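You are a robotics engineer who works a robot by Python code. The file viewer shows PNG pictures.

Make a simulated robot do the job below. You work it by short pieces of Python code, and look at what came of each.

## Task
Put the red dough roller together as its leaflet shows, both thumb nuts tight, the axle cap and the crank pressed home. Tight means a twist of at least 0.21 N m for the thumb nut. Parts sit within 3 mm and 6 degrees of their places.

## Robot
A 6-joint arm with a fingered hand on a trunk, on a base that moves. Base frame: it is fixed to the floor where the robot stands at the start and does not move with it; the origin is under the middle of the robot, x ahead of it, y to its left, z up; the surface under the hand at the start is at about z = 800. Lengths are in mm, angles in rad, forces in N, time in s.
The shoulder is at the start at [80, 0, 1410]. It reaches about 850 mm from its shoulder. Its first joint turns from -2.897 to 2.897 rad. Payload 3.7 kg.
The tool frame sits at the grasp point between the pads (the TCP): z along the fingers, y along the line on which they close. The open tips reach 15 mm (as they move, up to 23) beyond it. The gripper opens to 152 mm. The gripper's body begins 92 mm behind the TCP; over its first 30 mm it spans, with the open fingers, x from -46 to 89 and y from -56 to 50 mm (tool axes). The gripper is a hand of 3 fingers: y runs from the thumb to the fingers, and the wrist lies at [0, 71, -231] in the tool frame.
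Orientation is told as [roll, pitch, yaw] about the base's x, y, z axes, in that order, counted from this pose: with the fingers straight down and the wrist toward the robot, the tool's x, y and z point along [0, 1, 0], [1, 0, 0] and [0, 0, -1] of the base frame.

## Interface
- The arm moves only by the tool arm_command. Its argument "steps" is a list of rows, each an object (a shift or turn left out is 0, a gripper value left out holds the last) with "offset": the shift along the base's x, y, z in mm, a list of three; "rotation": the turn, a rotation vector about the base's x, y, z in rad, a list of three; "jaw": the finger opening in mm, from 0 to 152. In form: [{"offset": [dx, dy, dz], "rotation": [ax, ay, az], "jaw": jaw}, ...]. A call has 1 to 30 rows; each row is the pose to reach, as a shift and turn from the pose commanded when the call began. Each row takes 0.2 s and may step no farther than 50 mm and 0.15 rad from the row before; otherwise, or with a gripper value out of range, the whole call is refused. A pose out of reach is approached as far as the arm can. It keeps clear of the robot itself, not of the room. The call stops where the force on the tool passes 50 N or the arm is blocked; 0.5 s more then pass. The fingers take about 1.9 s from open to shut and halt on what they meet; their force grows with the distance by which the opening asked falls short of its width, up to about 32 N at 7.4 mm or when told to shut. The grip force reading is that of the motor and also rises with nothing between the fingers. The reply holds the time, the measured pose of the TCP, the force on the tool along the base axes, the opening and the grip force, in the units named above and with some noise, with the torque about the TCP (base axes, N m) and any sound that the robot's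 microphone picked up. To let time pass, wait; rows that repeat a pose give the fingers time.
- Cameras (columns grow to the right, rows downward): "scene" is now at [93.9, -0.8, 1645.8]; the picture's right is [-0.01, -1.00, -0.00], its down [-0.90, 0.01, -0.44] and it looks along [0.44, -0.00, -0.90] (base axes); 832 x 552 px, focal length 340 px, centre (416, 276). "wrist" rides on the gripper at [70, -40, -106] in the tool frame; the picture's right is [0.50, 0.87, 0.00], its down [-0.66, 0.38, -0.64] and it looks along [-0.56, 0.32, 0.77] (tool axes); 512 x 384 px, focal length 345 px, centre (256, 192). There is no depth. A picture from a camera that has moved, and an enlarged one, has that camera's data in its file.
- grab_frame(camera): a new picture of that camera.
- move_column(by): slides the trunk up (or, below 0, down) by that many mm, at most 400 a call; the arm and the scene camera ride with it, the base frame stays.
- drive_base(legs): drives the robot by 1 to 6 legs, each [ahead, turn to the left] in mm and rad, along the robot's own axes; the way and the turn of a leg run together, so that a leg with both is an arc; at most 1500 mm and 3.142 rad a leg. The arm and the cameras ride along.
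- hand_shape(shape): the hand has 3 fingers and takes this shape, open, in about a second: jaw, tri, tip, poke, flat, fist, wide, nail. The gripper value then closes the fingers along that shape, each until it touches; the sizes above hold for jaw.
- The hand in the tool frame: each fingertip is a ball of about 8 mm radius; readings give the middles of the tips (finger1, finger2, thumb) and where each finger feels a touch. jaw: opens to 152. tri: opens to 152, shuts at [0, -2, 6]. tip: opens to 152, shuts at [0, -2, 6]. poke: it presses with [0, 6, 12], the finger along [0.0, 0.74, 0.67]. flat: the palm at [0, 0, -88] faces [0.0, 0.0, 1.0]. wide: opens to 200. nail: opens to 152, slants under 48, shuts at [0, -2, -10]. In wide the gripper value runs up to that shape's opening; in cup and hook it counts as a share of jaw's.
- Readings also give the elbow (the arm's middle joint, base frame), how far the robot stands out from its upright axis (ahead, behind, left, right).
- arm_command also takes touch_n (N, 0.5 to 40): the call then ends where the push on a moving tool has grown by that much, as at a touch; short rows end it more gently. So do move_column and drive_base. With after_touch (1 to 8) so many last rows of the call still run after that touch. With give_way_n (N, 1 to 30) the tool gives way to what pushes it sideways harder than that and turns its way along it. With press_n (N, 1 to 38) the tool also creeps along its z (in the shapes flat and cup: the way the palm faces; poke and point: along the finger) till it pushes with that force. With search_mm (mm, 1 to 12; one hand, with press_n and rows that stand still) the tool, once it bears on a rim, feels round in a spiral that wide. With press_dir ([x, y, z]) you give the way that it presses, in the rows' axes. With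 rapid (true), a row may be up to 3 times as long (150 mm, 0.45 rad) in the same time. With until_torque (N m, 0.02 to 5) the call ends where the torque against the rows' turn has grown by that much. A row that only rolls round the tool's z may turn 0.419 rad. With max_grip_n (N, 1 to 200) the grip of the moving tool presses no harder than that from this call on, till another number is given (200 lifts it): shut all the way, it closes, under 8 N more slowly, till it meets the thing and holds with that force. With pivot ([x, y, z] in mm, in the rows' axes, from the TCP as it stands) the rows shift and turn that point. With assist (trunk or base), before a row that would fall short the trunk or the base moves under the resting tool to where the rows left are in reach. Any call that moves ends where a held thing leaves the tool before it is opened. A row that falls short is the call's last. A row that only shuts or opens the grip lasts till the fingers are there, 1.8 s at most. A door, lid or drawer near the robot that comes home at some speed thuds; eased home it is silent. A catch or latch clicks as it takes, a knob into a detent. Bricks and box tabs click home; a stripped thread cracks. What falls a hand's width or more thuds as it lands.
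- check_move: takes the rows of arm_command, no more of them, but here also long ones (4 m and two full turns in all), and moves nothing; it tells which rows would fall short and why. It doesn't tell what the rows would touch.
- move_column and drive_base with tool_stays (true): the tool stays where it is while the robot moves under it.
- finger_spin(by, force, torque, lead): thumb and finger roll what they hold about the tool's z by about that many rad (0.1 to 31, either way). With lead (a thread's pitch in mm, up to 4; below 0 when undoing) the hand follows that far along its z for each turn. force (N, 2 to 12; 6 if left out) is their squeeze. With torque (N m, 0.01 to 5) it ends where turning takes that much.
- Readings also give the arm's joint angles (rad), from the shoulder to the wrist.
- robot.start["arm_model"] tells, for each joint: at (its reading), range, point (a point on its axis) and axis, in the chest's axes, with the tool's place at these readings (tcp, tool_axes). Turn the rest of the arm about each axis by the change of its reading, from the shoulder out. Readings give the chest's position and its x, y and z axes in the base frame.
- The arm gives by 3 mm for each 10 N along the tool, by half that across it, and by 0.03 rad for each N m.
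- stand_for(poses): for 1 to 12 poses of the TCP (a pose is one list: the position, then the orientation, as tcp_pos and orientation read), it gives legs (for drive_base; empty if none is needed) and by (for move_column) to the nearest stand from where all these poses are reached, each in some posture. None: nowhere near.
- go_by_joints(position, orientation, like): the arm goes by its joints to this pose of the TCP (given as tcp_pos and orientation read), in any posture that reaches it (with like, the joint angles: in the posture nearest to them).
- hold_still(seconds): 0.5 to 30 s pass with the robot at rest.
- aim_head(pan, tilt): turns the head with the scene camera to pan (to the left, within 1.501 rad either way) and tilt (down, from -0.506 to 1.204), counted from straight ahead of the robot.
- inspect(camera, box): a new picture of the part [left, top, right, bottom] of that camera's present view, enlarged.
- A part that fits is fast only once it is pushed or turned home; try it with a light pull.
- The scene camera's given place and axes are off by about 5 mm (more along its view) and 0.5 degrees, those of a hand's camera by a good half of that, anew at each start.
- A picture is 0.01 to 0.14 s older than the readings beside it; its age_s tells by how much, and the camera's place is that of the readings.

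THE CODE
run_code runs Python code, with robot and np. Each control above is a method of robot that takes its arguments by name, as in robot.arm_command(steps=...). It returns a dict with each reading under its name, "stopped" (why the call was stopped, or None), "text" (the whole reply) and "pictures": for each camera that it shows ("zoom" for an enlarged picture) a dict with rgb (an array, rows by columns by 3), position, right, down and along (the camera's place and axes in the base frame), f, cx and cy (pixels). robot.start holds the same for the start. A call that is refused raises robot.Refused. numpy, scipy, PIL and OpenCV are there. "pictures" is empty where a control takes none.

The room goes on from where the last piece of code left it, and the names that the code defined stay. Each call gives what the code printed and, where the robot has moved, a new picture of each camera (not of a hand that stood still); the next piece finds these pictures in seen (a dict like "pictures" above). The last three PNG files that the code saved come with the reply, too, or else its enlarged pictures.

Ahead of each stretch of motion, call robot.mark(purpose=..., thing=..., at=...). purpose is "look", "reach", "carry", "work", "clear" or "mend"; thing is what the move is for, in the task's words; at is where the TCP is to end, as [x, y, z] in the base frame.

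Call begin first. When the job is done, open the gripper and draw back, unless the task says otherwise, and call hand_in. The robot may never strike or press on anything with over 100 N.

Request:
begin()

```text
The code runs in /workdir/runs/start0.
time_s: 0.0
tcp_pos: [534.0, -278.0, 1059.2]
orientation: [-0.001, 0.002, 0.0]
contact_force: [0.6, 0.2, 0.5]
wrist_torque: [0.0, 0.01, -0.02]
gripper_width: 151.7
grip_force: 0.1
shape: jaw
fingertips: [[73.7, 42.0, 5.8], [-72.5, 42.3, 5.5], [0.7, -83.8, 6.3]]
joint angles: [0.487, 1.354, 0.0, 0.04, -0.339, -2.011, -0.534]
elbow: [382.3, -158.9, 1370.2]
trunk travel left (down, up): [-770.0, 70.0]
robot x, y, heading: [-0.2, 0.2, -0.002]
stands out: [665.0, 268.0, 304.0, 362.0]
chest position: [0.2, -0.6, 1409.7]
chest axes: [[1.0, 0.0, 0.0], [0.0, 1.0, 0.0001], [0.0, -0.0001, 1.0]]
head pan, tilt: [-0.009, 1.114]
at 0 s; pictures: scene, wrist
```

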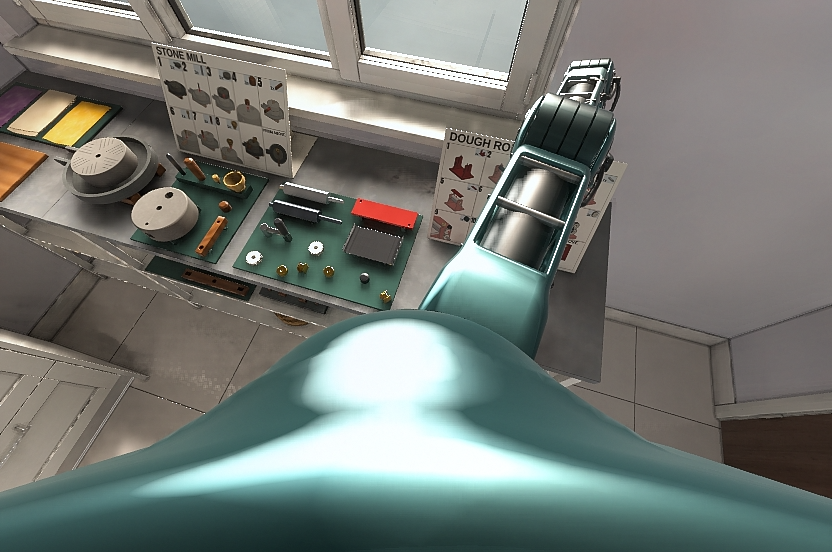

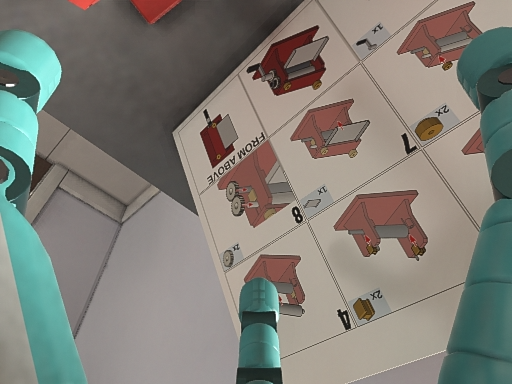

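```python
print(robot.start.keys())
print(robot.start['arm_model'])
for k,v in robot.start['pictures'].items():
    print(k,{a:b for a,b in v.items() if a!='rgb'})
from PIL import Image
def save(p,name,scale=1):
    im=Image.fromarray(p['rgb'])
    if scale!=1: im=im.resize((int(im.width*scale),int(im.height*scale)),Image.LANCZOS)
    im.save(name)
r=robot.inspect(camera='scene',box=[230,170,430,320]); save(r['pictures']['zoom'],'a.png')
print(r['text'],r['pictures']['zoom']['rgb'].shape)
r=robot.inspect(camera='scene',box=[420,110,640,290]); save(r['pictures']['zoom'],'b.png')
r=robot.inspect(camera='wrist',box=[160,0,512,384]); save(r['pictures']['zoom'],'c.png')
```

```text
dict_keys(['stopped', 'text', 'time_s', 'tcp_pos', 'orientation', 'contact_force', 'wrist_torque', 'gripper_width', 'grip_force', 'shape', 'fingertips', 'joint angles', 'elbow', 'trunk travel left (down, up)', 'robot x, y, heading', 'stands out', 'chest position', 'chest axes', 'head pan, tilt', 'pictures', 'arm_model'])
{'at': [0.48642, 1.35438, 0.0, 0.03997, -0.33859, -2.0101, -0.53372], 'range': [[-2.86234, 2.86234], [-1.15192, 2.16421], [0.0, 0.0], [0.03491, 2.56563], [-2.86234, 2.86234], [-2.00713, 0.95993], [-3.00197, 3.00197]], 'point': [[79.9, 0.2, 98.3], [79.9, 0.1, 0.1], [168.3, -46.6, -21.9], [381.3, -159.2, -39.0], [448.7, -194.9, -88.2], [603.6, -276.7, -119.4], [558.6, -276.8, -173.0]], 'axis': [[0.0, -0.0001, -1.0], [-0.4674, -0.884, 0.0001], [0.0, 0.0, 0.0], [-0.4674, -0.884, 0.0001], [0.8703, -0.4602, -0.1754], [-0.3894, -0.8611, 0.327], [-0.643, -0.0001, -0.7658]], 'slides': [False, False, False, False, False, False, False], 'tcp': [532.8, -276.7, -349.9], 'tool_axes': [[-0.0002, 1.0, 0.0001], [1.0, 0.0002, -0.0003], [-0.0003, 0.0001, -1.0]]}
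scene {'position': array([ 9.3900e+01, -8.0000e-01,  1.6458e+03]), 'right': array([-8.8e-03, -1.0e+00, -1.0e-04]), 'down': array([-0.897 ,  0.0079, -0.4419]), 'along': array([ 0.4419, -0.0038, -0.897 ]), 'f': 339.9, 'cx': 416.0, 'cy': 276.0, 'age_s': 0.051}
wrist {'position': array([ 491.6, -205.8, 1167. ]), 'right': array([8.66e-01, 5.00e-01, 3.00e-04]), 'down': array([ 0.3821, -0.6622,  0.6446]), 'along': array([ 0.3225, -0.5581, -0.7645]), 'f': 344.8, 'cx': 256.0, 'cy': 192.0, 'age_s': 0.026}
3.68 times; it has an f, cx and cy of its own (552, 832, 3)
at 0 s; pictures: a.png, b.png, c.png
```

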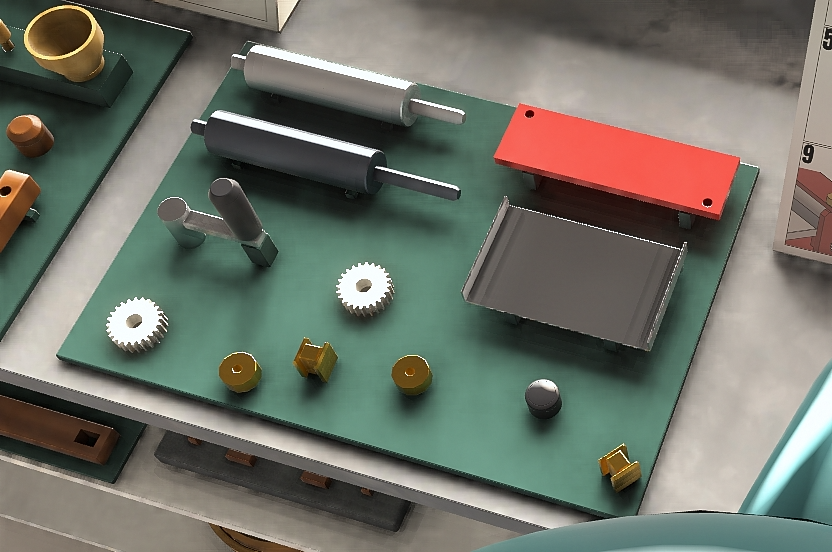

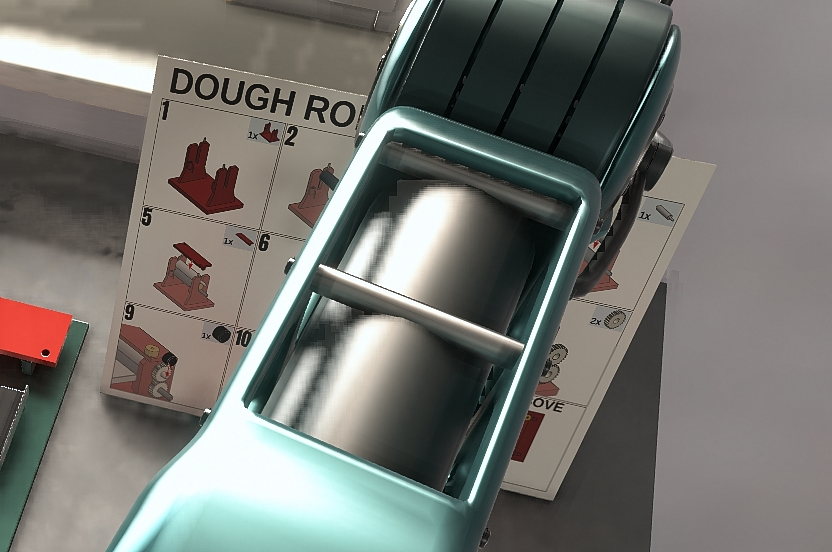

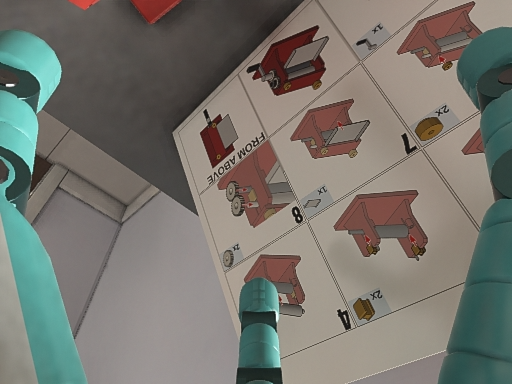

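```python
def zoom(cam,box,name=None,rot=0,scale=1):
    r=robot.inspect(camera=cam,box=[int(b) for b in box]); p=r['pictures']['zoom']
    if name:
        im=Image.fromarray(p['rgb'])
        if scale!=1: im=im.resize((int(im.width*scale),int(im.height*scale)),Image.LANCZOS)
        if rot: im=im.rotate(rot,expand=True,resample=Image.BICUBIC)
        im.save(name)
    return p
ims=[]
def sheet(cam,boxes,name,rot=0,cols=2,scale=1):
    ims=[]
    for b in boxes:
        p=zoom(cam,b); im=Image.fromarray(p['rgb'])
        if scale!=1: im=im.resize((int(im.width*scale),int(im.height*scale)),Image.LANCZOS)
        if rot: im=im.rotate(rot,expand=True,resample=Image.BICUBIC)
        ims.append(im)
    w=max(i.width for i in ims);h=max(i.height for i in ims)
    rows=(len(ims)+cols-1)//cols
    S=Image.new('RGB',(w*cols,h*rows))
    for i,im in enumerate(ims): S.paste(im,((i%cols)*w,(i//cols)*h))
    S.save(name)
sheet('wrist',[[310,180,450,325],[220,230,340,330]],'a.png',rot=155,scale=1.4)
sheet('wrist',[[270,85,390,180],[190,135,310,240]],'b.png',rot=150,scale=1.4)
sheet('wrist',[[230,10,350,110],[380,0,500,90],[175,90,270,175],[60,0,200,60]],'c.png',rot=140,scale=1.2)
```

```text
at 0 s; pictures: a.png, b.png, c.png
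```

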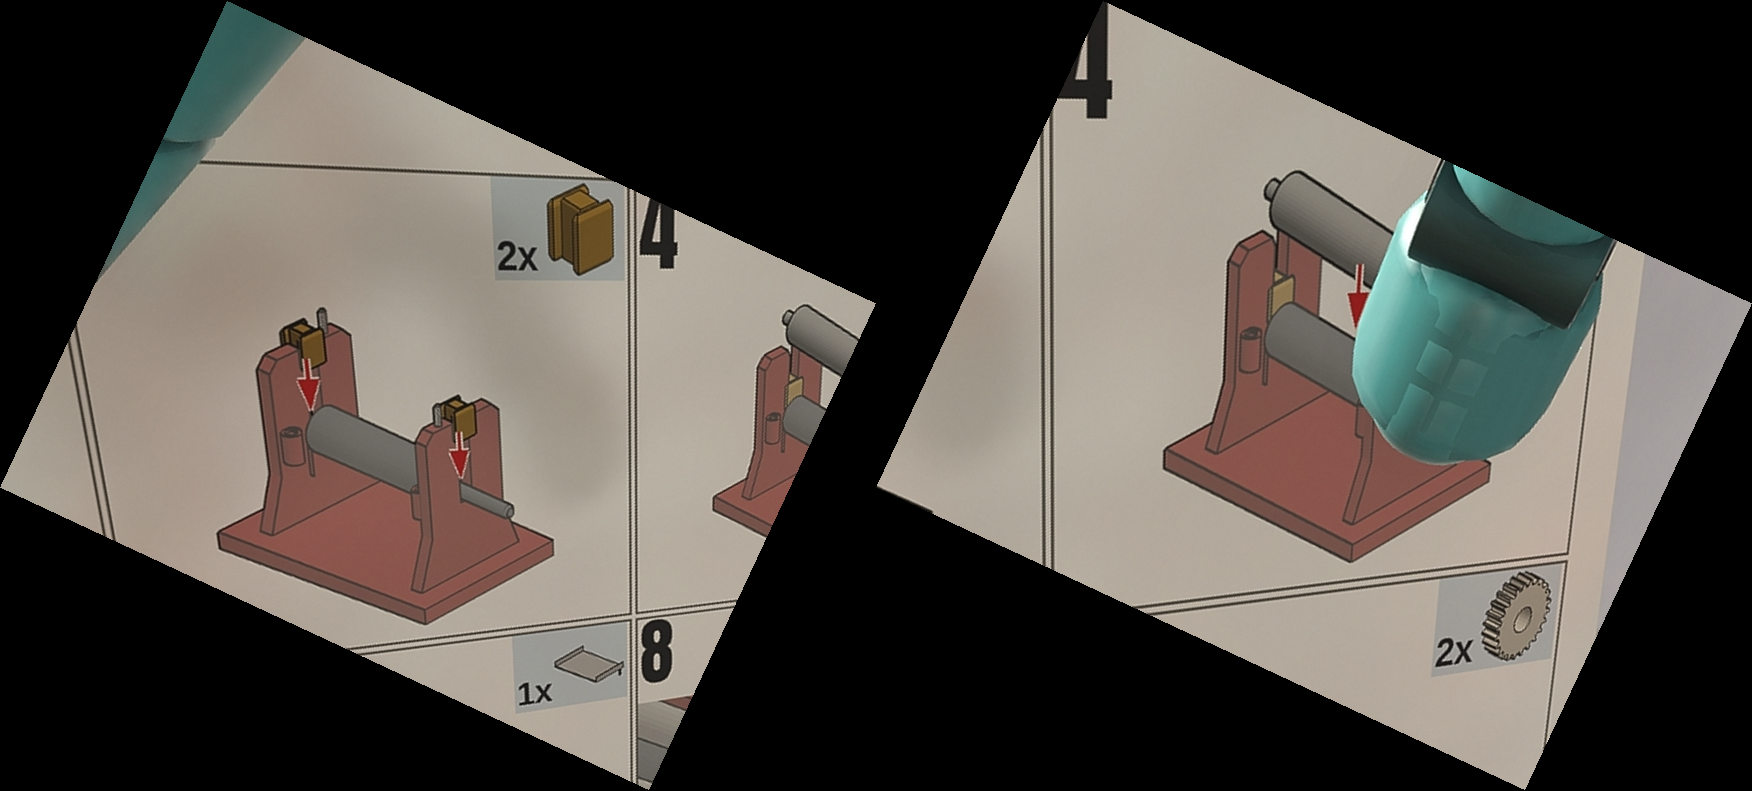

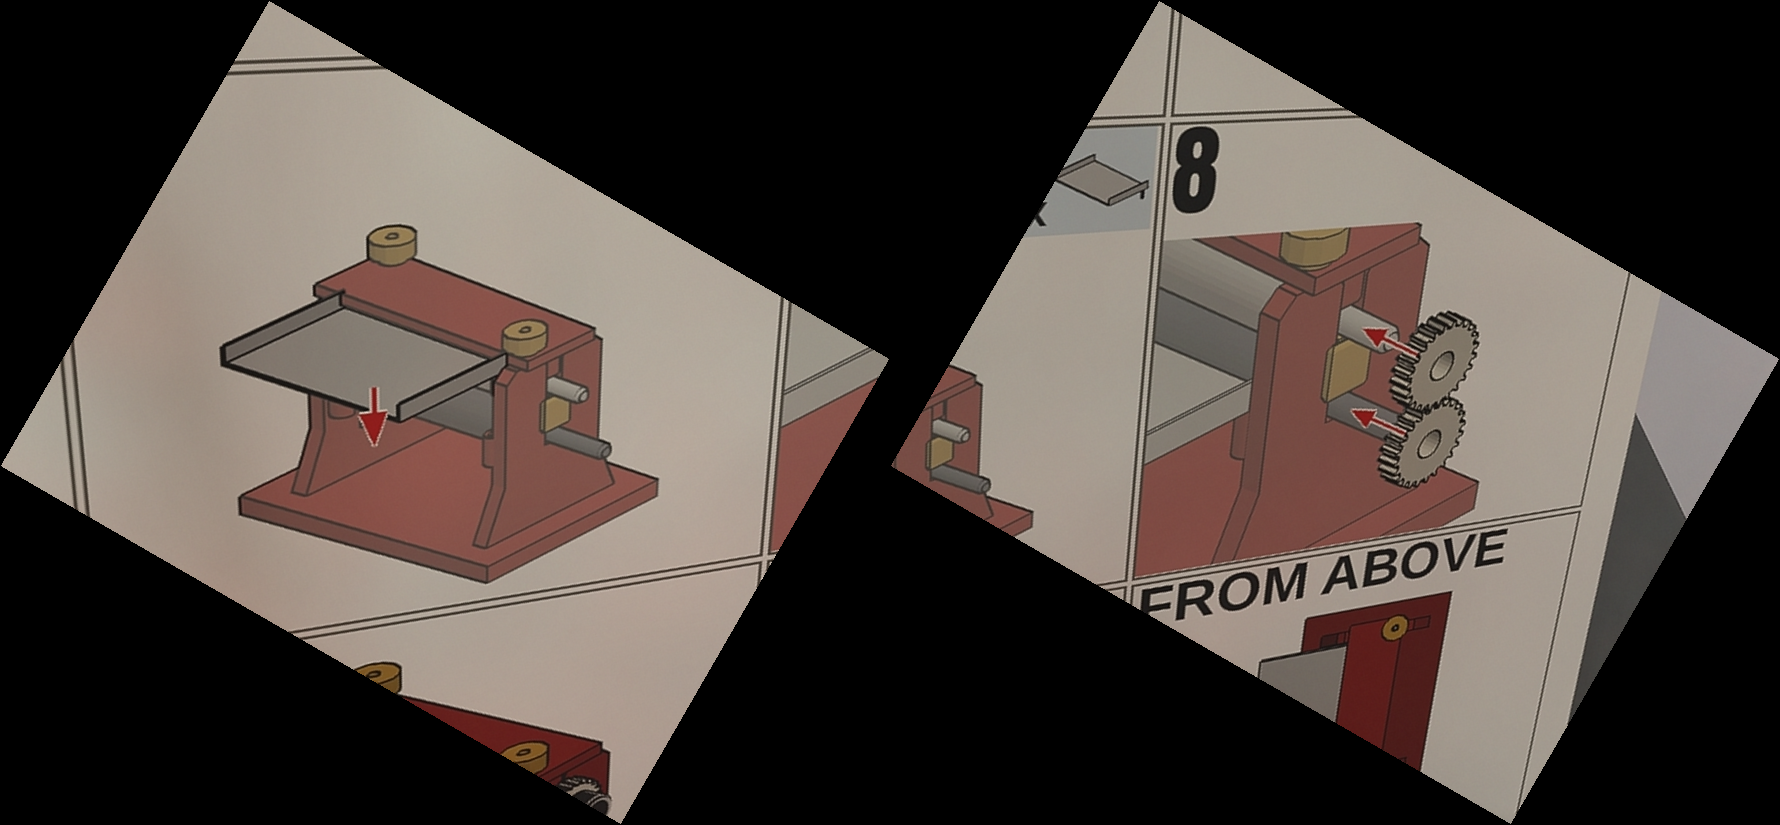

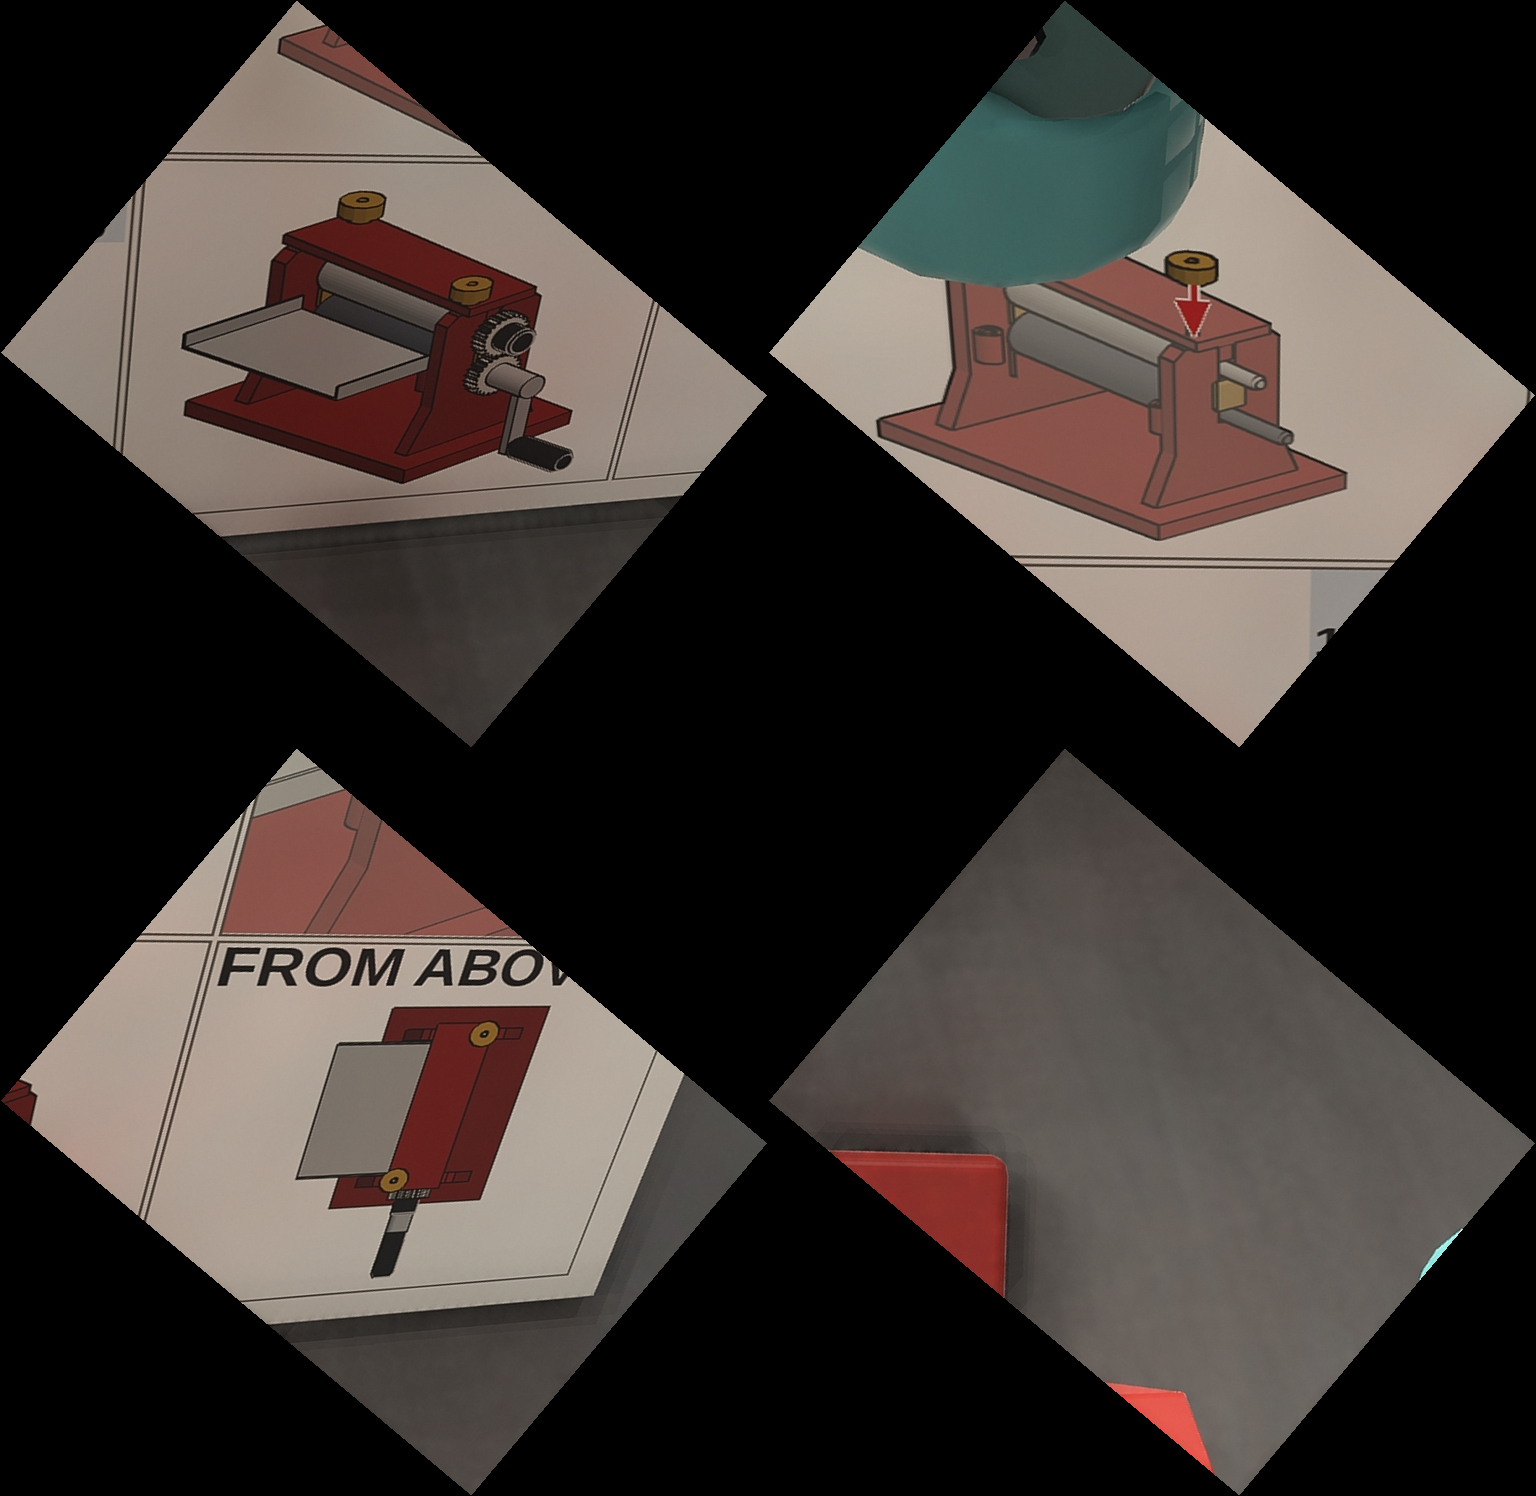

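```python
import pickle, cv2
from scipy.spatial.transform import Rotation as Rot
from scipy.optimize import least_squares
np.set_printoptions(precision=3,suppress=True,linewidth=160)
PIC={}
def Z(cam,box,key,name=None,scale=1):
    p=zoom(cam,box,name,scale=scale); p=dict(p); p['cam']=cam; p['state']=dict(ST); PIC[key]=p; return p
ST={k:v for k,v in robot.start.items() if k not in('pictures','arm_model','text')}
def ray(p,u,v):
    d=np.array(p['along'])+np.array(p['right'])*(u-p['cx'])/p['f']+np.array(p['down'])*(v-p['cy'])/p['f']
    return np.array(p['position'],float),d/np.linalg.norm(d)
def onz(p,u,v,z):
    o,d=ray(p,u,v); return o+d*(z-o[2])/d[2]
def proj(p,X):
    X=np.atleast_2d(X)-np.array(p['position']); zz=X@np.array(p['along'])
    return np.c_[p['cx']+p['f']*(X@np.array(p['right']))/zz,p['cy']+p['f']*(X@np.array(p['down']))/zz]
p=Z('scene',[260,170,360,236],'s0_rollers','a.png',1.5); print({k:v for k,v in p.items() if k not in('rgb','state')})
Z('scene',[235,205,345,285],'s0_left','b.png',1.5)
Z('scene',[325,190,435,310],'s0_right','c.png',1.5)
S0=robot.start['pictures']['scene']
for uv in [(233,268),(388,311),(422,215),(285,181),(601,381),(612,205),(431,238),(573,273),(0,210)]:
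    print(uv,onz(S0,*uv,800))
W0=robot.start['pictures']['wrist']
for uv in [(152,24),(172,131),(85,8)]: print(onz(W0,*uv,800))
```

```text
{'position': array([  93.9,   -0.8, 1645.8]), 'right': array([-0.009, -1.   , -0.   ]), 'down': array([-0.897,  0.008, -0.442]), 'along': array([ 0.442, -0.004, -0.897]), 'f': 2827.8, 'cx': 1297.9, 'cy': 883.4, 'age_s': 0.051, 'cam': 'scene'}
(233, 268) [540.152 509.046 800.   ]
(388, 311) [408.225  70.446 800.   ]
(422, 215) [717.34  -24.456 800.   ]
(285, 181) [855.    414.088 800.   ]
(601, 381) [ 224.845 -447.313  800.   ]
(612, 205) [ 749.934 -612.582  800.   ]
(431, 238) [634.543 -49.51  800.   ]
(573, 273) [ 516.023 -441.88   800.   ]
(0, 210) [ 747.585 1269.931  800.   ]
[ 449.111 -337.22   800.   ]
[ 509.948 -440.866  800.   ]
[ 388.684 -355.658  800.   ]
at 0 s; pictures: a.png, b.png, c.png
```

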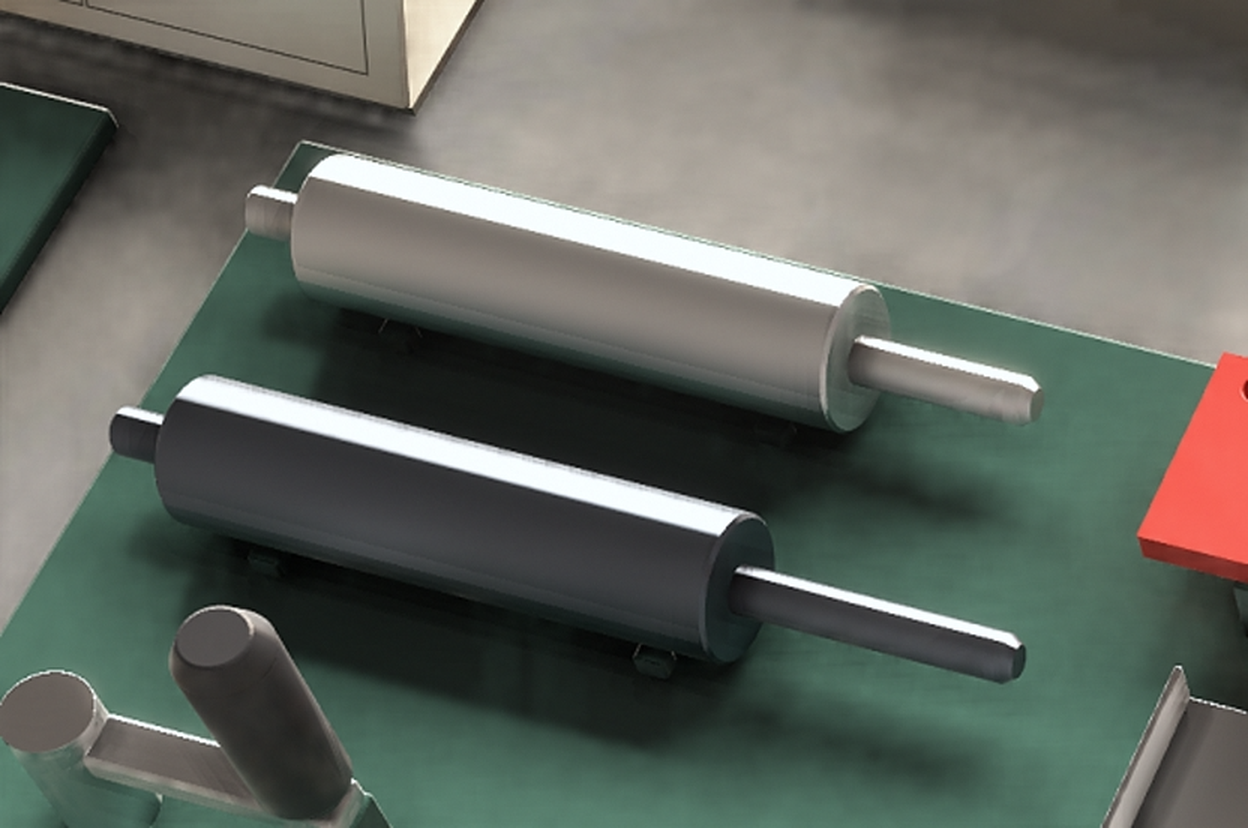

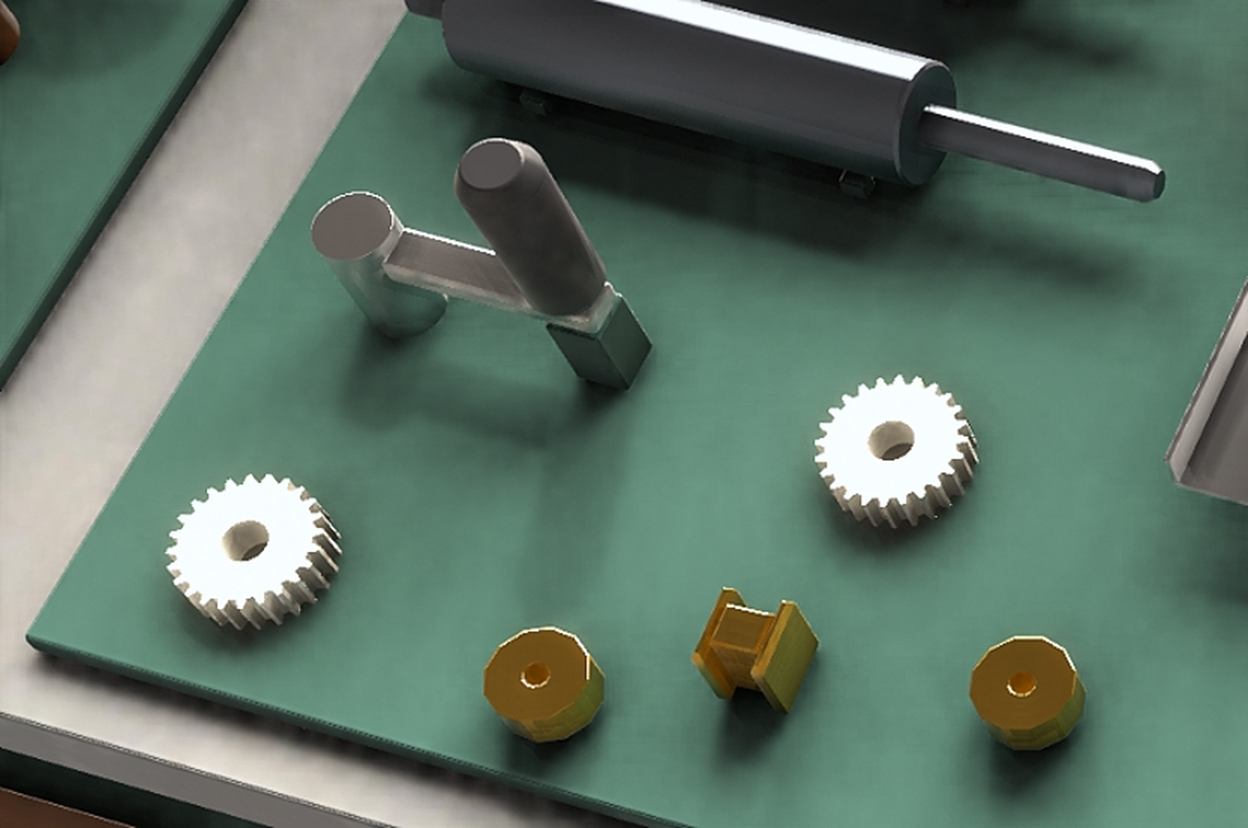

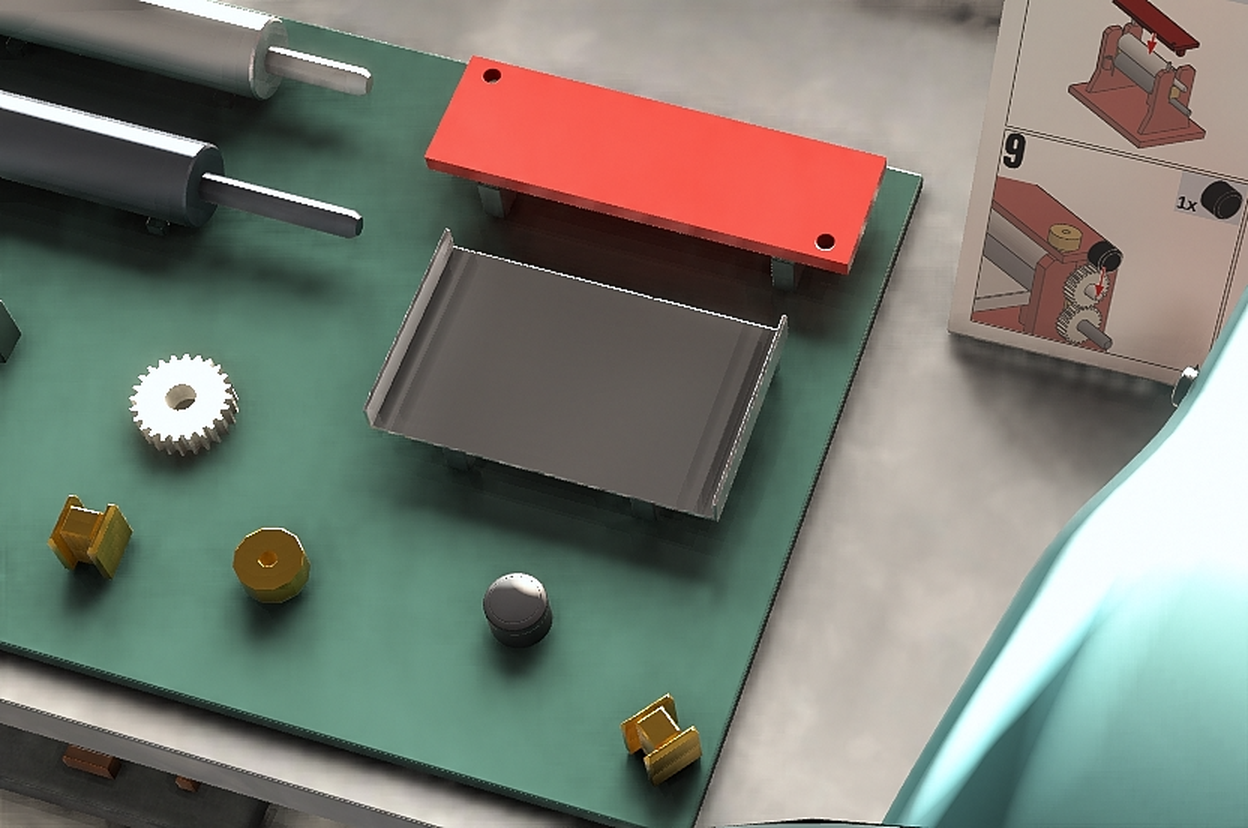

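```python
AM=robot.start['arm_model']
Q0=np.array(AM['at']); QR=np.array(AM['range']); PT=np.array(AM['point']); AX=np.array(AM['axis'])
T0=np.array(AM['tcp']); R0m=np.array(AM['tool_axes']).T
RB=np.array([[0,1,0],[1,0,0],[0,0,-1.]]).T
ACT=[0,1,3,4,5,6]
def rv(v): return Rot.from_rotvec(v).as_matrix()
def Rz(a): return rv([0,0,a])
def ori2R(o): return Rot.from_euler('xyz',o).as_matrix()@RB
def R2ori(R): return Rot.from_matrix(R@RB.T).as_euler('xyz')
def fk(q,allp=False):
    R=np.eye(3); t=np.zeros(3); pts=[]
    for i in range(7):
        pts.append(R@PT[i]+t)
        if i==2: continue
        a=AX[i]/np.linalg.norm(AX[i]); Ri=rv(a*(q[i]-Q0[i]))
        t=R@(PT[i]-Ri@PT[i])+t; R=R@Ri
    if allp: return R@T0+t,R@R0m,np.array(pts)
    return R@T0+t,R@R0m
def ik(P,R,stand,q0,lim=True):
    # stand=(x,y,heading,chest z)
    C=Rz(stand[2]); Pl=C.T@(np.array(P)-[stand[0],stand[1],stand[3]]); Rl=C.T@R
    def f(x):
        q=np.zeros(7); q[ACT]=x; p,r=fk(q)
        return np.r_[p-Pl,200*Rot.from_matrix(r@Rl.T).as_rotvec()]
    lo,hi=QR[ACT,0],QR[ACT,1]
    x0=np.clip(np.array(q0)[ACT],lo+1e-4,hi-1e-4)
    s=least_squares(f,x0,bounds=(lo,hi),max_nfev=60)
    q=np.zeros(7); q[ACT]=s.x
    return q,np.linalg.norm(s.fun)
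print(fk(np.zeros(7),True))
for q in ([0,1.57,0,0,0,0,0],[0,1.57,0,1,0,0,0],[0,1.0,0,1,0,0,0]): print(fk(np.array(q),True))
U=np.array([0.958,-0.288,0]);V=np.array([0.288,0.958,0])
def uv(P): return np.array([P@U,P@V,P[2]])
for n,k,px,z in [('dark','s0_rollers',(460,520),840),('light','s0_rollers',(585,290),840),('gear1','s0_left',(245,540),816),('gear2','s0_left',(890,440),816),('nut1','s0_left',(537,675),820),('nut2','s0_left',(1022,683),820),('blk1','s0_left',(745,625),832),('hub','s0_left',(352,226),845),('plate','s0_right',(660,158),840),('tray','s0_right',(580,380),835),('cap','s0_right',(516,600),830),('blk2','s0_right',(660,728),832)]:
    P=onz(PIC[k],px[0]/1.5,px[1]/1.5,z); print(n,P,uv(P))
```

```text
(array([ 174.02 ,    0.099, -824.943]), array([[ 0.   ,  0.766,  0.643],
       [ 1.   , -0.   , -0.   ],
       [-0.   ,  0.643, -0.766]]), array([[  79.9  ,    0.2  ,   98.3  ],
       [  79.942,    0.11 ,    0.1  ],
       [  79.919,    0.137, -102.269],
       [ 114.942,    0.131, -341.254],
       [  79.89 ,    0.069, -424.975],
       [  79.946,    0.133, -602.904],
       [  80.006,    0.043, -672.889]]))
(array([905.06 ,   0.239,  93.521]), array([[-0.   , -0.642,  0.766],
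       [ 1.   , -0.   , -0.   ],
       [ 0.   ,  0.766,  0.642]]), array([[ 79.9  ,   0.2  ,  98.3  ],
       [ 79.942,   0.11 ,   0.1  ],
       [182.311,   0.153,  -0.005],
       [421.324,   0.189,  34.828],
       [505.017,   0.138,  -0.291],
       [682.946,   0.231,  -0.377],
       [752.931,   0.153,  -0.372]]))
(array([633.299,   0.268, 473.59 ]), array([[-0.   , -0.992, -0.126],
       [ 1.   , -0.   , -0.   ],
       [-0.   , -0.126,  0.992]]), array([[ 79.9  ,   0.2  ,  98.3  ],
       [ 79.942,   0.11 ,   0.1  ],
       [182.311,   0.153,  -0.005],
       [421.324,   0.189,  34.828],
       [496.095,   0.147,  86.279],
       [592.302,   0.253, 235.954],
       [630.112,   0.18 , 294.847]]))
(array([801.324,   0.235, 100.123]), array([[-0.   , -0.903,  0.429],
       [ 1.   , -0.   , -0.   ],
       [ 0.   ,  0.429,  0.903]]), array([[  79.9  ,    0.2  ,   98.3  ],
       [  79.942,    0.11 ,    0.1  ],
       [ 166.07 ,    0.146,  -55.23 ],
       [ 386.092,    0.166, -154.883],
       [ 476.806,    0.12 , -151.915],
       [ 638.573,    0.22 ,  -77.82 ],
       [ 702.186,    0.145,  -48.641]]))
dark [703.625 341.337 840.   ] [575.767 529.645 840.   ]
light [771.537 321.195 840.   ] [646.629 529.908 840.   ]
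gear1 [565.444 450.22  816.   ] [412.032 594.158 816.   ]
gear2 [595.371 279.653 816.   ] [489.825 439.375 816.   ]
nut1 [521.581 362.698 820.   ] [395.217 497.68  820.   ]
nut2 [518.075 234.44  820.   ] [428.797 373.799 820.   ]
blk1 [529.629 305.374 832.   ] [419.437 445.081 832.   ]
hub [647.221 425.147 845.   ] [497.595 593.691 845.   ]
plate [696.3    83.548 840.   ] [642.994 280.573 840.   ]
tray [590.371 112.918 835.   ] [533.055 278.203 835.   ]
cap [494.17  133.799 830.   ] [434.88 270.5  830.  ]
blk2 [439.07   76.159 832.   ] [398.695 199.413 832.   ]
at 0 s; pictures: none, as the robot has not moved
```

```python
from scipy.interpolate import PchipInterpolator, CubicSpline
from scipy.spatial.transform import Slerp
LOG=[]
def upd(r,show=True):
    for k,v in r.items():
        if k not in('pictures','text','stopped'): ST[k]=v
    LOG.append({k:v for k,v in r.items() if k!='pictures'})
    if show:
        print('t',r.get('time_s'),'stop:',r.get('stopped'),'| tcp',r.get('tcp_pos'),'ori',r.get('orientation'),'F',r.get('contact_force'),'T',r.get('wrist_torque'),'w',r.get('gripper_width'),'gf',r.get('grip_force'))
        known={'time_s','tcp_pos','orientation','contact_force','wrist_torque','gripper_width','grip_force','shape','fingertips','joint angles','elbow','trunk travel left (down, up)','robot x, y, heading','stands out','chest position','chest axes','head pan, tilt','pictures','text','stopped'}
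        ex={k:v for k,v in r.items() if k not in known}
        if ex: print('   ',ex)
    return r
def curP(): return np.array(ST['tcp_pos'],float)
def curR(): return ori2R(ST['orientation'])
def curstand():
    c=ST['chest position']; a=ST['chest axes'][0]
    return (c[0],c[1],np.arctan2(a[1],a[0]),c[2])
def Ryaw(y): return Rz(y)@RB
def dense(wps,P0=None,R0=None,blend=25):
    # wps: list of (P,R); returns dense arrays with rounded corners
    P0=curP() if P0 is None else P0; R0=curR() if R0 is None else R0
    Ps=[np.array(P0,float)]+[np.array(w[0],float) for w in wps]; Rs=[R0]
    for w in wps: Rs.append(Rs[-1] if w[1] is None else w[1])
    DP=[Ps[0]];DQ=[Rot.from_matrix(Rs[0]).as_quat()]
    for i in range(len(wps)):
        d=np.linalg.norm(Ps[i+1]-Ps[i]); w=Rot.from_matrix(Rs[i+1]@Rs[i].T).as_rotvec()
        n=max(1,int(np.ceil(max(d,np.linalg.norm(w)*300))))
        for k in range(1,n+1):
            DP.append(Ps[i]+(Ps[i+1]-Ps[i])*k/n); q=Rot.from_matrix(rv(w*k/n)@Rs[i]).as_quat()
            DQ.append(q if q@DQ[-1]>0 else -q)
    X=np.c_[np.array(DP),np.array(DQ)]; n=len(X); Y=X.copy()
    for i in range(n):
        h=min(blend,i,n-1-i); Y[i]=X[i-h:i+h+1].mean(0)
    return Y[:,:3],Rot.from_quat(Y[:,3:])
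def poses(wps,vmax=45,acc=16,blend=25,P0=None,R0=None,vend=None):
    DP,DR=dense(wps,P0,R0,blend)
    ds=np.maximum(np.linalg.norm(np.diff(DP,axis=0),axis=1),(DR[1:]*DR[:-1].inv()).magnitude()*330)
    s=np.r_[0,np.cumsum(ds+1e-9)]; L=s[-1]; ae=acc if vend is None else vend
    n=1
    while True:
        v=np.array([min(vmax,acc*(i+1),ae*(n-i)) for i in range(n)],float)
        if v.sum()>=L: break
        n+=1
    ss=np.cumsum(v)*L/v.sum(); ss[-1]=L
    sl=Slerp(s,DR)
    return [(np.array([np.interp(x,s,DP[:,k]) for k in range(3)]),sl(min(x,L)).as_matrix()) for x in ss]
def torows(ps,P0=None,R0=None,jaw=None):
    P0=curP() if P0 is None else P0; R0=curR() if R0 is None else R0
    rows=[]
    for i,(P,R) in enumerate(ps):
        row={'offset':[float(x) for x in P-P0],'rotation':[float(x) for x in Rot.from_matrix(R@R0.T).as_rotvec()]}
        if jaw is not None: row['jaw']=float(jaw)
        rows.append(row)
    return rows
def sim(ps,stand=None,q=None,verbose=True):
    stand=curstand() if stand is None else stand; q=np.array(ST['joint angles']) if q is None else q
    worst=0;mj=0
    for P,R in ps:
        q2,e=ik(P,R,stand,q); mj=max(mj,np.abs(q2-q).max()); q=q2; worst=max(worst,e)
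        if verbose: print(P.round(0),q,round(e,1))
    return q,worst,mj
for z in (1050,1080,1100,1120):
    a=onz(S0,446,128,z);b=onz(S0,629,162,z);print(z,uv(a),uv(b),np.linalg.norm(a-b))
print(uv(onz(S0,431,238,800)),uv(onz(S0,573,273,800)))
ps=poses([((540,40,1030),Ryaw(np.radians(-75)))])
print(sim(ps))
print(robot.check_move(steps=torows(ps))['text'])
```

```text
1050 [ 787.182  151.457 1050.   ] [ 797.174 -287.348 1050.   ] 438.7638811079195
1080 [ 752.087  145.154 1080.   ] [ 761.576 -271.557 1080.   ] 416.6710371447815
1100 [ 728.69   140.952 1100.   ] [ 737.843 -261.029 1100.   ] 401.94247450268955
1120 [ 705.293  136.75  1120.   ] [ 714.111 -250.501 1120.   ] 387.2139118605976
[622.151 135.318 800.   ] [ 621.611 -274.706  800.   ]
[ 534. -267. 1058.] [ 0.476  1.349  0.     0.035 -0.303 -2.007 -0.477] 5.6
[ 535. -245. 1056.] [ 0.455  1.335  0.     0.035 -0.227 -2.007 -0.362] 17.4
[ 535. -213. 1053.] [ 0.42   1.317  0.     0.035 -0.112 -2.007 -0.181] 30.7
[ 536. -182. 1050.] [ 0.38   1.302  0.     0.035  0.011 -2.007  0.019] 39.4
[ 536. -150. 1047.] [ 0.337  1.292  0.     0.035  0.135 -2.007  0.226] 43.6
[ 537. -119. 1045.] [ 0.293  1.285  0.     0.035  0.254 -2.007  0.425] 44.4
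[ 538.  -88. 1042.] [ 0.252  1.282  0.     0.035  0.363 -2.007  0.605] 44.2
[ 538.  -56. 1039.] [ 0.214  1.281  0.     0.035  0.462 -2.007  0.764] 46.3
[ 539.  -25. 1036.] [ 0.171  1.276  0.     0.035  0.546 -1.968  0.92 ] 52.7
[ 539.    7. 1033.] [ 0.12   1.268  0.     0.035  0.614 -1.89   1.079] 59.2
[ 540.   29. 1031.] [ 0.081  1.263  0.     0.035  0.651 -1.828  1.189] 63.6
[ 540.   40. 1030.] [ 0.061  1.261  0.     0.035  0.667 -1.794  1.243] 65.7
(array([ 0.061,  1.261,  0.   ,  0.035,  0.667, -1.794,  1.243]), np.float64(65.66650905731383), np.float64(0.20677065073381345))
would fall short: row 1, 2, 3, 4, 5, 6, 7, 8, 9, 10, 11, 12 (row 1: joint 3, 5 at its end (1 is at the shoulder); short by 10.0 mm and 0.035 rad; no clear posture reaches the last pose from here; it does with the tool turned by [0.454, -0.262, 0.0] rad about the base axes; with assist the robot looks for a place from which the rows are in reach)
fingertips at the last pose, as now bent (base frame): [[620.0, 19.0, 1025.0], [479.0, -18.0, 1025.0], [517.0, 122.0, 1024.0]]
at 0 s; pictures: scene, wrist
```

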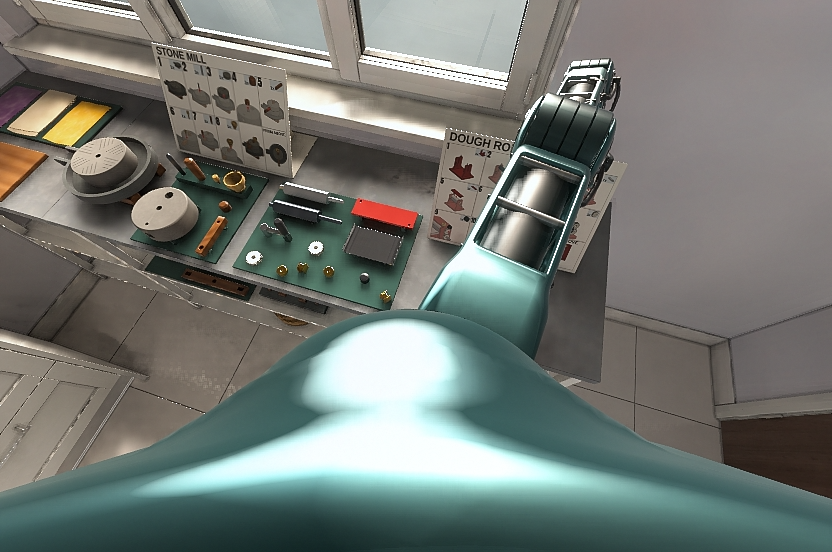

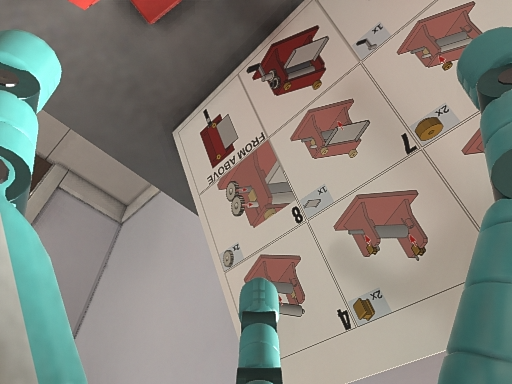

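```python
def fkaxes(q):
    R=np.eye(3);out=[]
    for i in range(7):
        out.append(R@AX[i])
        if i==2: continue
        R=R@rv(AX[i]/np.linalg.norm(AX[i])*(q[i]-Q0[i]))
    return np.array(out)
print(fkaxes(np.zeros(7)))
Tz,Rzero,pz=fk(np.zeros(7),True)
WT=Rzero.T@(pz[5]-Tz); print(WT)
L1=np.hypot(341.35,35);a1=np.arctan2(35,341.35);L2=np.hypot(261.65,35);a2=np.arctan2(-35,261.65)
def Ry_(a): return rv([0,-a,0])
def wrap(a): return (a+np.pi)%(2*np.pi)-np.pi
def aik(P,R,stand):
    C=Rz(stand[2]); Pl=C.T@(np.array(P,float)-[stand[0],stand[1],stand[3]]); Rl=C.T@R
    W=Pl+Rl@WT-[79.93,0.1,0.1]; sols=[]
    q1=-np.arctan2(W[1],W[0]); h=np.hypot(W[0],W[1]); D=np.linalg.norm(W)
    c=(D*D-L1*L1-L2*L2)/(2*L1*L2)
    if abs(c)>1: return []
    for sg in (1,-1):
        b=sg*np.arccos(c); q4=b+a1-a2
        q2=np.arctan2(h,-W[2])-np.arctan2(L2*np.sin(b),L1+L2*np.cos(b))-a1
        M=(Rz(-q1)@Ry_(q2+q4)).T@Rl@Rzero.T   # = Rz(-q5) Ry(-q6) Rz(-q7)
        e=Rot.from_matrix(M).as_euler('ZYZ')
        for (x,y,z) in ((e[0],e[1],e[2]),(e[0]+np.pi,-e[1],e[2]+np.pi)):
            sols.append(np.array([q1,q2,0,q4,wrap(-x),-y,wrap(-z)]))
    return sols
def marg(q): return min(np.min(q[ACT]-QR[ACT,0]),np.min(QR[ACT,1]-q[ACT]))
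for s in aik(curP(),curR(),curstand()): print(s,marg(s))
for y in (-75,-100,-120,-137):
  for P in [(540,40,1030),(600,40,1030)]:
    print(y,P,[ (s.round(2),round(marg(s),2)) for s in aik(P,Ryaw(np.radians(y)),curstand())[:1]])
```

```text
[[ 0. -0. -1.]
 [ 0. -1.  0.]
 [ 0.  0.  0.]
 [ 0. -1.  0.]
 [ 0. -0. -1.]
 [-0. -1.  0.]
 [ 0. -0. -1.]]
[  -0.006   70.695 -230.551]
[ 0.486  1.211  0.     0.369 -0.378 -2.185 -0.608] -0.17779157502710063
[0.486 1.211 0.    0.369 2.764 2.185 2.533] -1.2249915750271008
[ 0.486  1.327  0.     0.102 -0.346 -2.044 -0.546] -0.036431559324408
[0.486 1.327 0.    0.102 2.796 2.044 2.596] -1.0836315593244081
-75 (540, 40, 1030) [(array([ 0.06,  0.65,  0.  ,  1.44,  0.83, -2.16,  1.71]), np.float64(-0.16))]
-75 (600, 40, 1030) [(array([ 0.05,  0.85,  0.  ,  1.04,  0.74, -2.02,  1.55]), np.float64(-0.01))]
-100 (540, 40, 1030) [(array([ 0.06,  0.57,  0.  ,  1.61,  0.76, -1.96,  2.06]), np.float64(0.05))]
-100 (600, 40, 1030) [(array([ 0.06,  0.74,  0.  ,  1.26,  0.72, -1.83,  1.94]), np.float64(0.18))]
-120 (540, 40, 1030) [(array([ 0.05,  0.51,  0.  ,  1.72,  0.63, -1.81,  2.33]), np.float64(0.2))]
-120 (600, 40, 1030) [(array([ 0.04,  0.67,  0.  ,  1.41,  0.61, -1.68,  2.25]), np.float64(0.32))]
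-137 (540, 40, 1030) [(array([ 0.02,  0.47,  0.  ,  1.8 ,  0.47, -1.7 ,  2.57]), np.float64(0.3))]
-137 (600, 40, 1030) [(array([ 0.02,  0.62,  0.  ,  1.5 ,  0.46, -1.58,  2.51]), np.float64(0.43))]
at 0 s; pictures: none, as the robot has not moved
```

```python
def fkw(q,stand=None):
    stand=curstand() if stand is None else stand
    C=Rz(stand[2]); o=np.array([stand[0],stand[1],stand[3]]); p,R,pts=fk(q,True)
    return C@p+o,C@R,pts@C.T+o
Pt=np.array([590,70,1040.]);Rt=Ryaw(np.radians(-100))
qt=aik(Pt,Rt,curstand())[0];print(qt,marg(qt))
q0=np.array(ST['joint angles'])
for s in np.linspace(0,1,11):
    p,R,pts=fkw(q0+(qt-q0)*s)
    tips=[uv(p+R@np.array(t)) for t in ST['fingertips']]
    print(uv(p).round(0),R[:,2].round(2),'clear',[round(622+(t[2]-800)*0.39-t[0]) for t in tips],'zmin',round(min(t[2] for t in tips)))
```

```text
[-0.002  0.719  0.     1.351  0.717 -1.842  2.028] 0.16529173706649503
[ 590. -112. 1060.] [-0.  0. -1.] clear [112, 70, 211] zmin 1054
[ 626.  -89. 1049.] [ 0.11 -0.1  -0.99] clear [57, 45, 168] zmin 1032
[ 653.  -62. 1043.] [ 0.19 -0.19 -0.96] clear [14, 31, 133] zmin 1016
[ 671.  -33. 1039.] [ 0.24 -0.26 -0.93] clear [-16, 29, 105] zmin 1005
[ 680.   -1. 1037.] [ 0.26 -0.31 -0.91] clear [-32, 36, 86] zmin 997
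[ 679.   33. 1035.] [ 0.25 -0.33 -0.91] clear [-37, 51, 76] zmin 994
[ 669.   71. 1033.] [ 0.23 -0.33 -0.92] clear [-31, 73, 76] zmin 994
[ 650.  111. 1031.] [ 0.19 -0.29 -0.94] clear [-15, 102, 86] zmin 998
[ 623.  153. 1031.] [ 0.14 -0.22 -0.97] clear [11, 138, 107] zmin 1006
[ 588.  195. 1034.] [ 0.08 -0.12 -0.99] clear [46, 183, 137] zmin 1018
[ 545.  237. 1040.] [ 0.  0. -1.] clear [90, 235, 177] zmin 1034
at 0 s; pictures: none, as the robot has not moved
```

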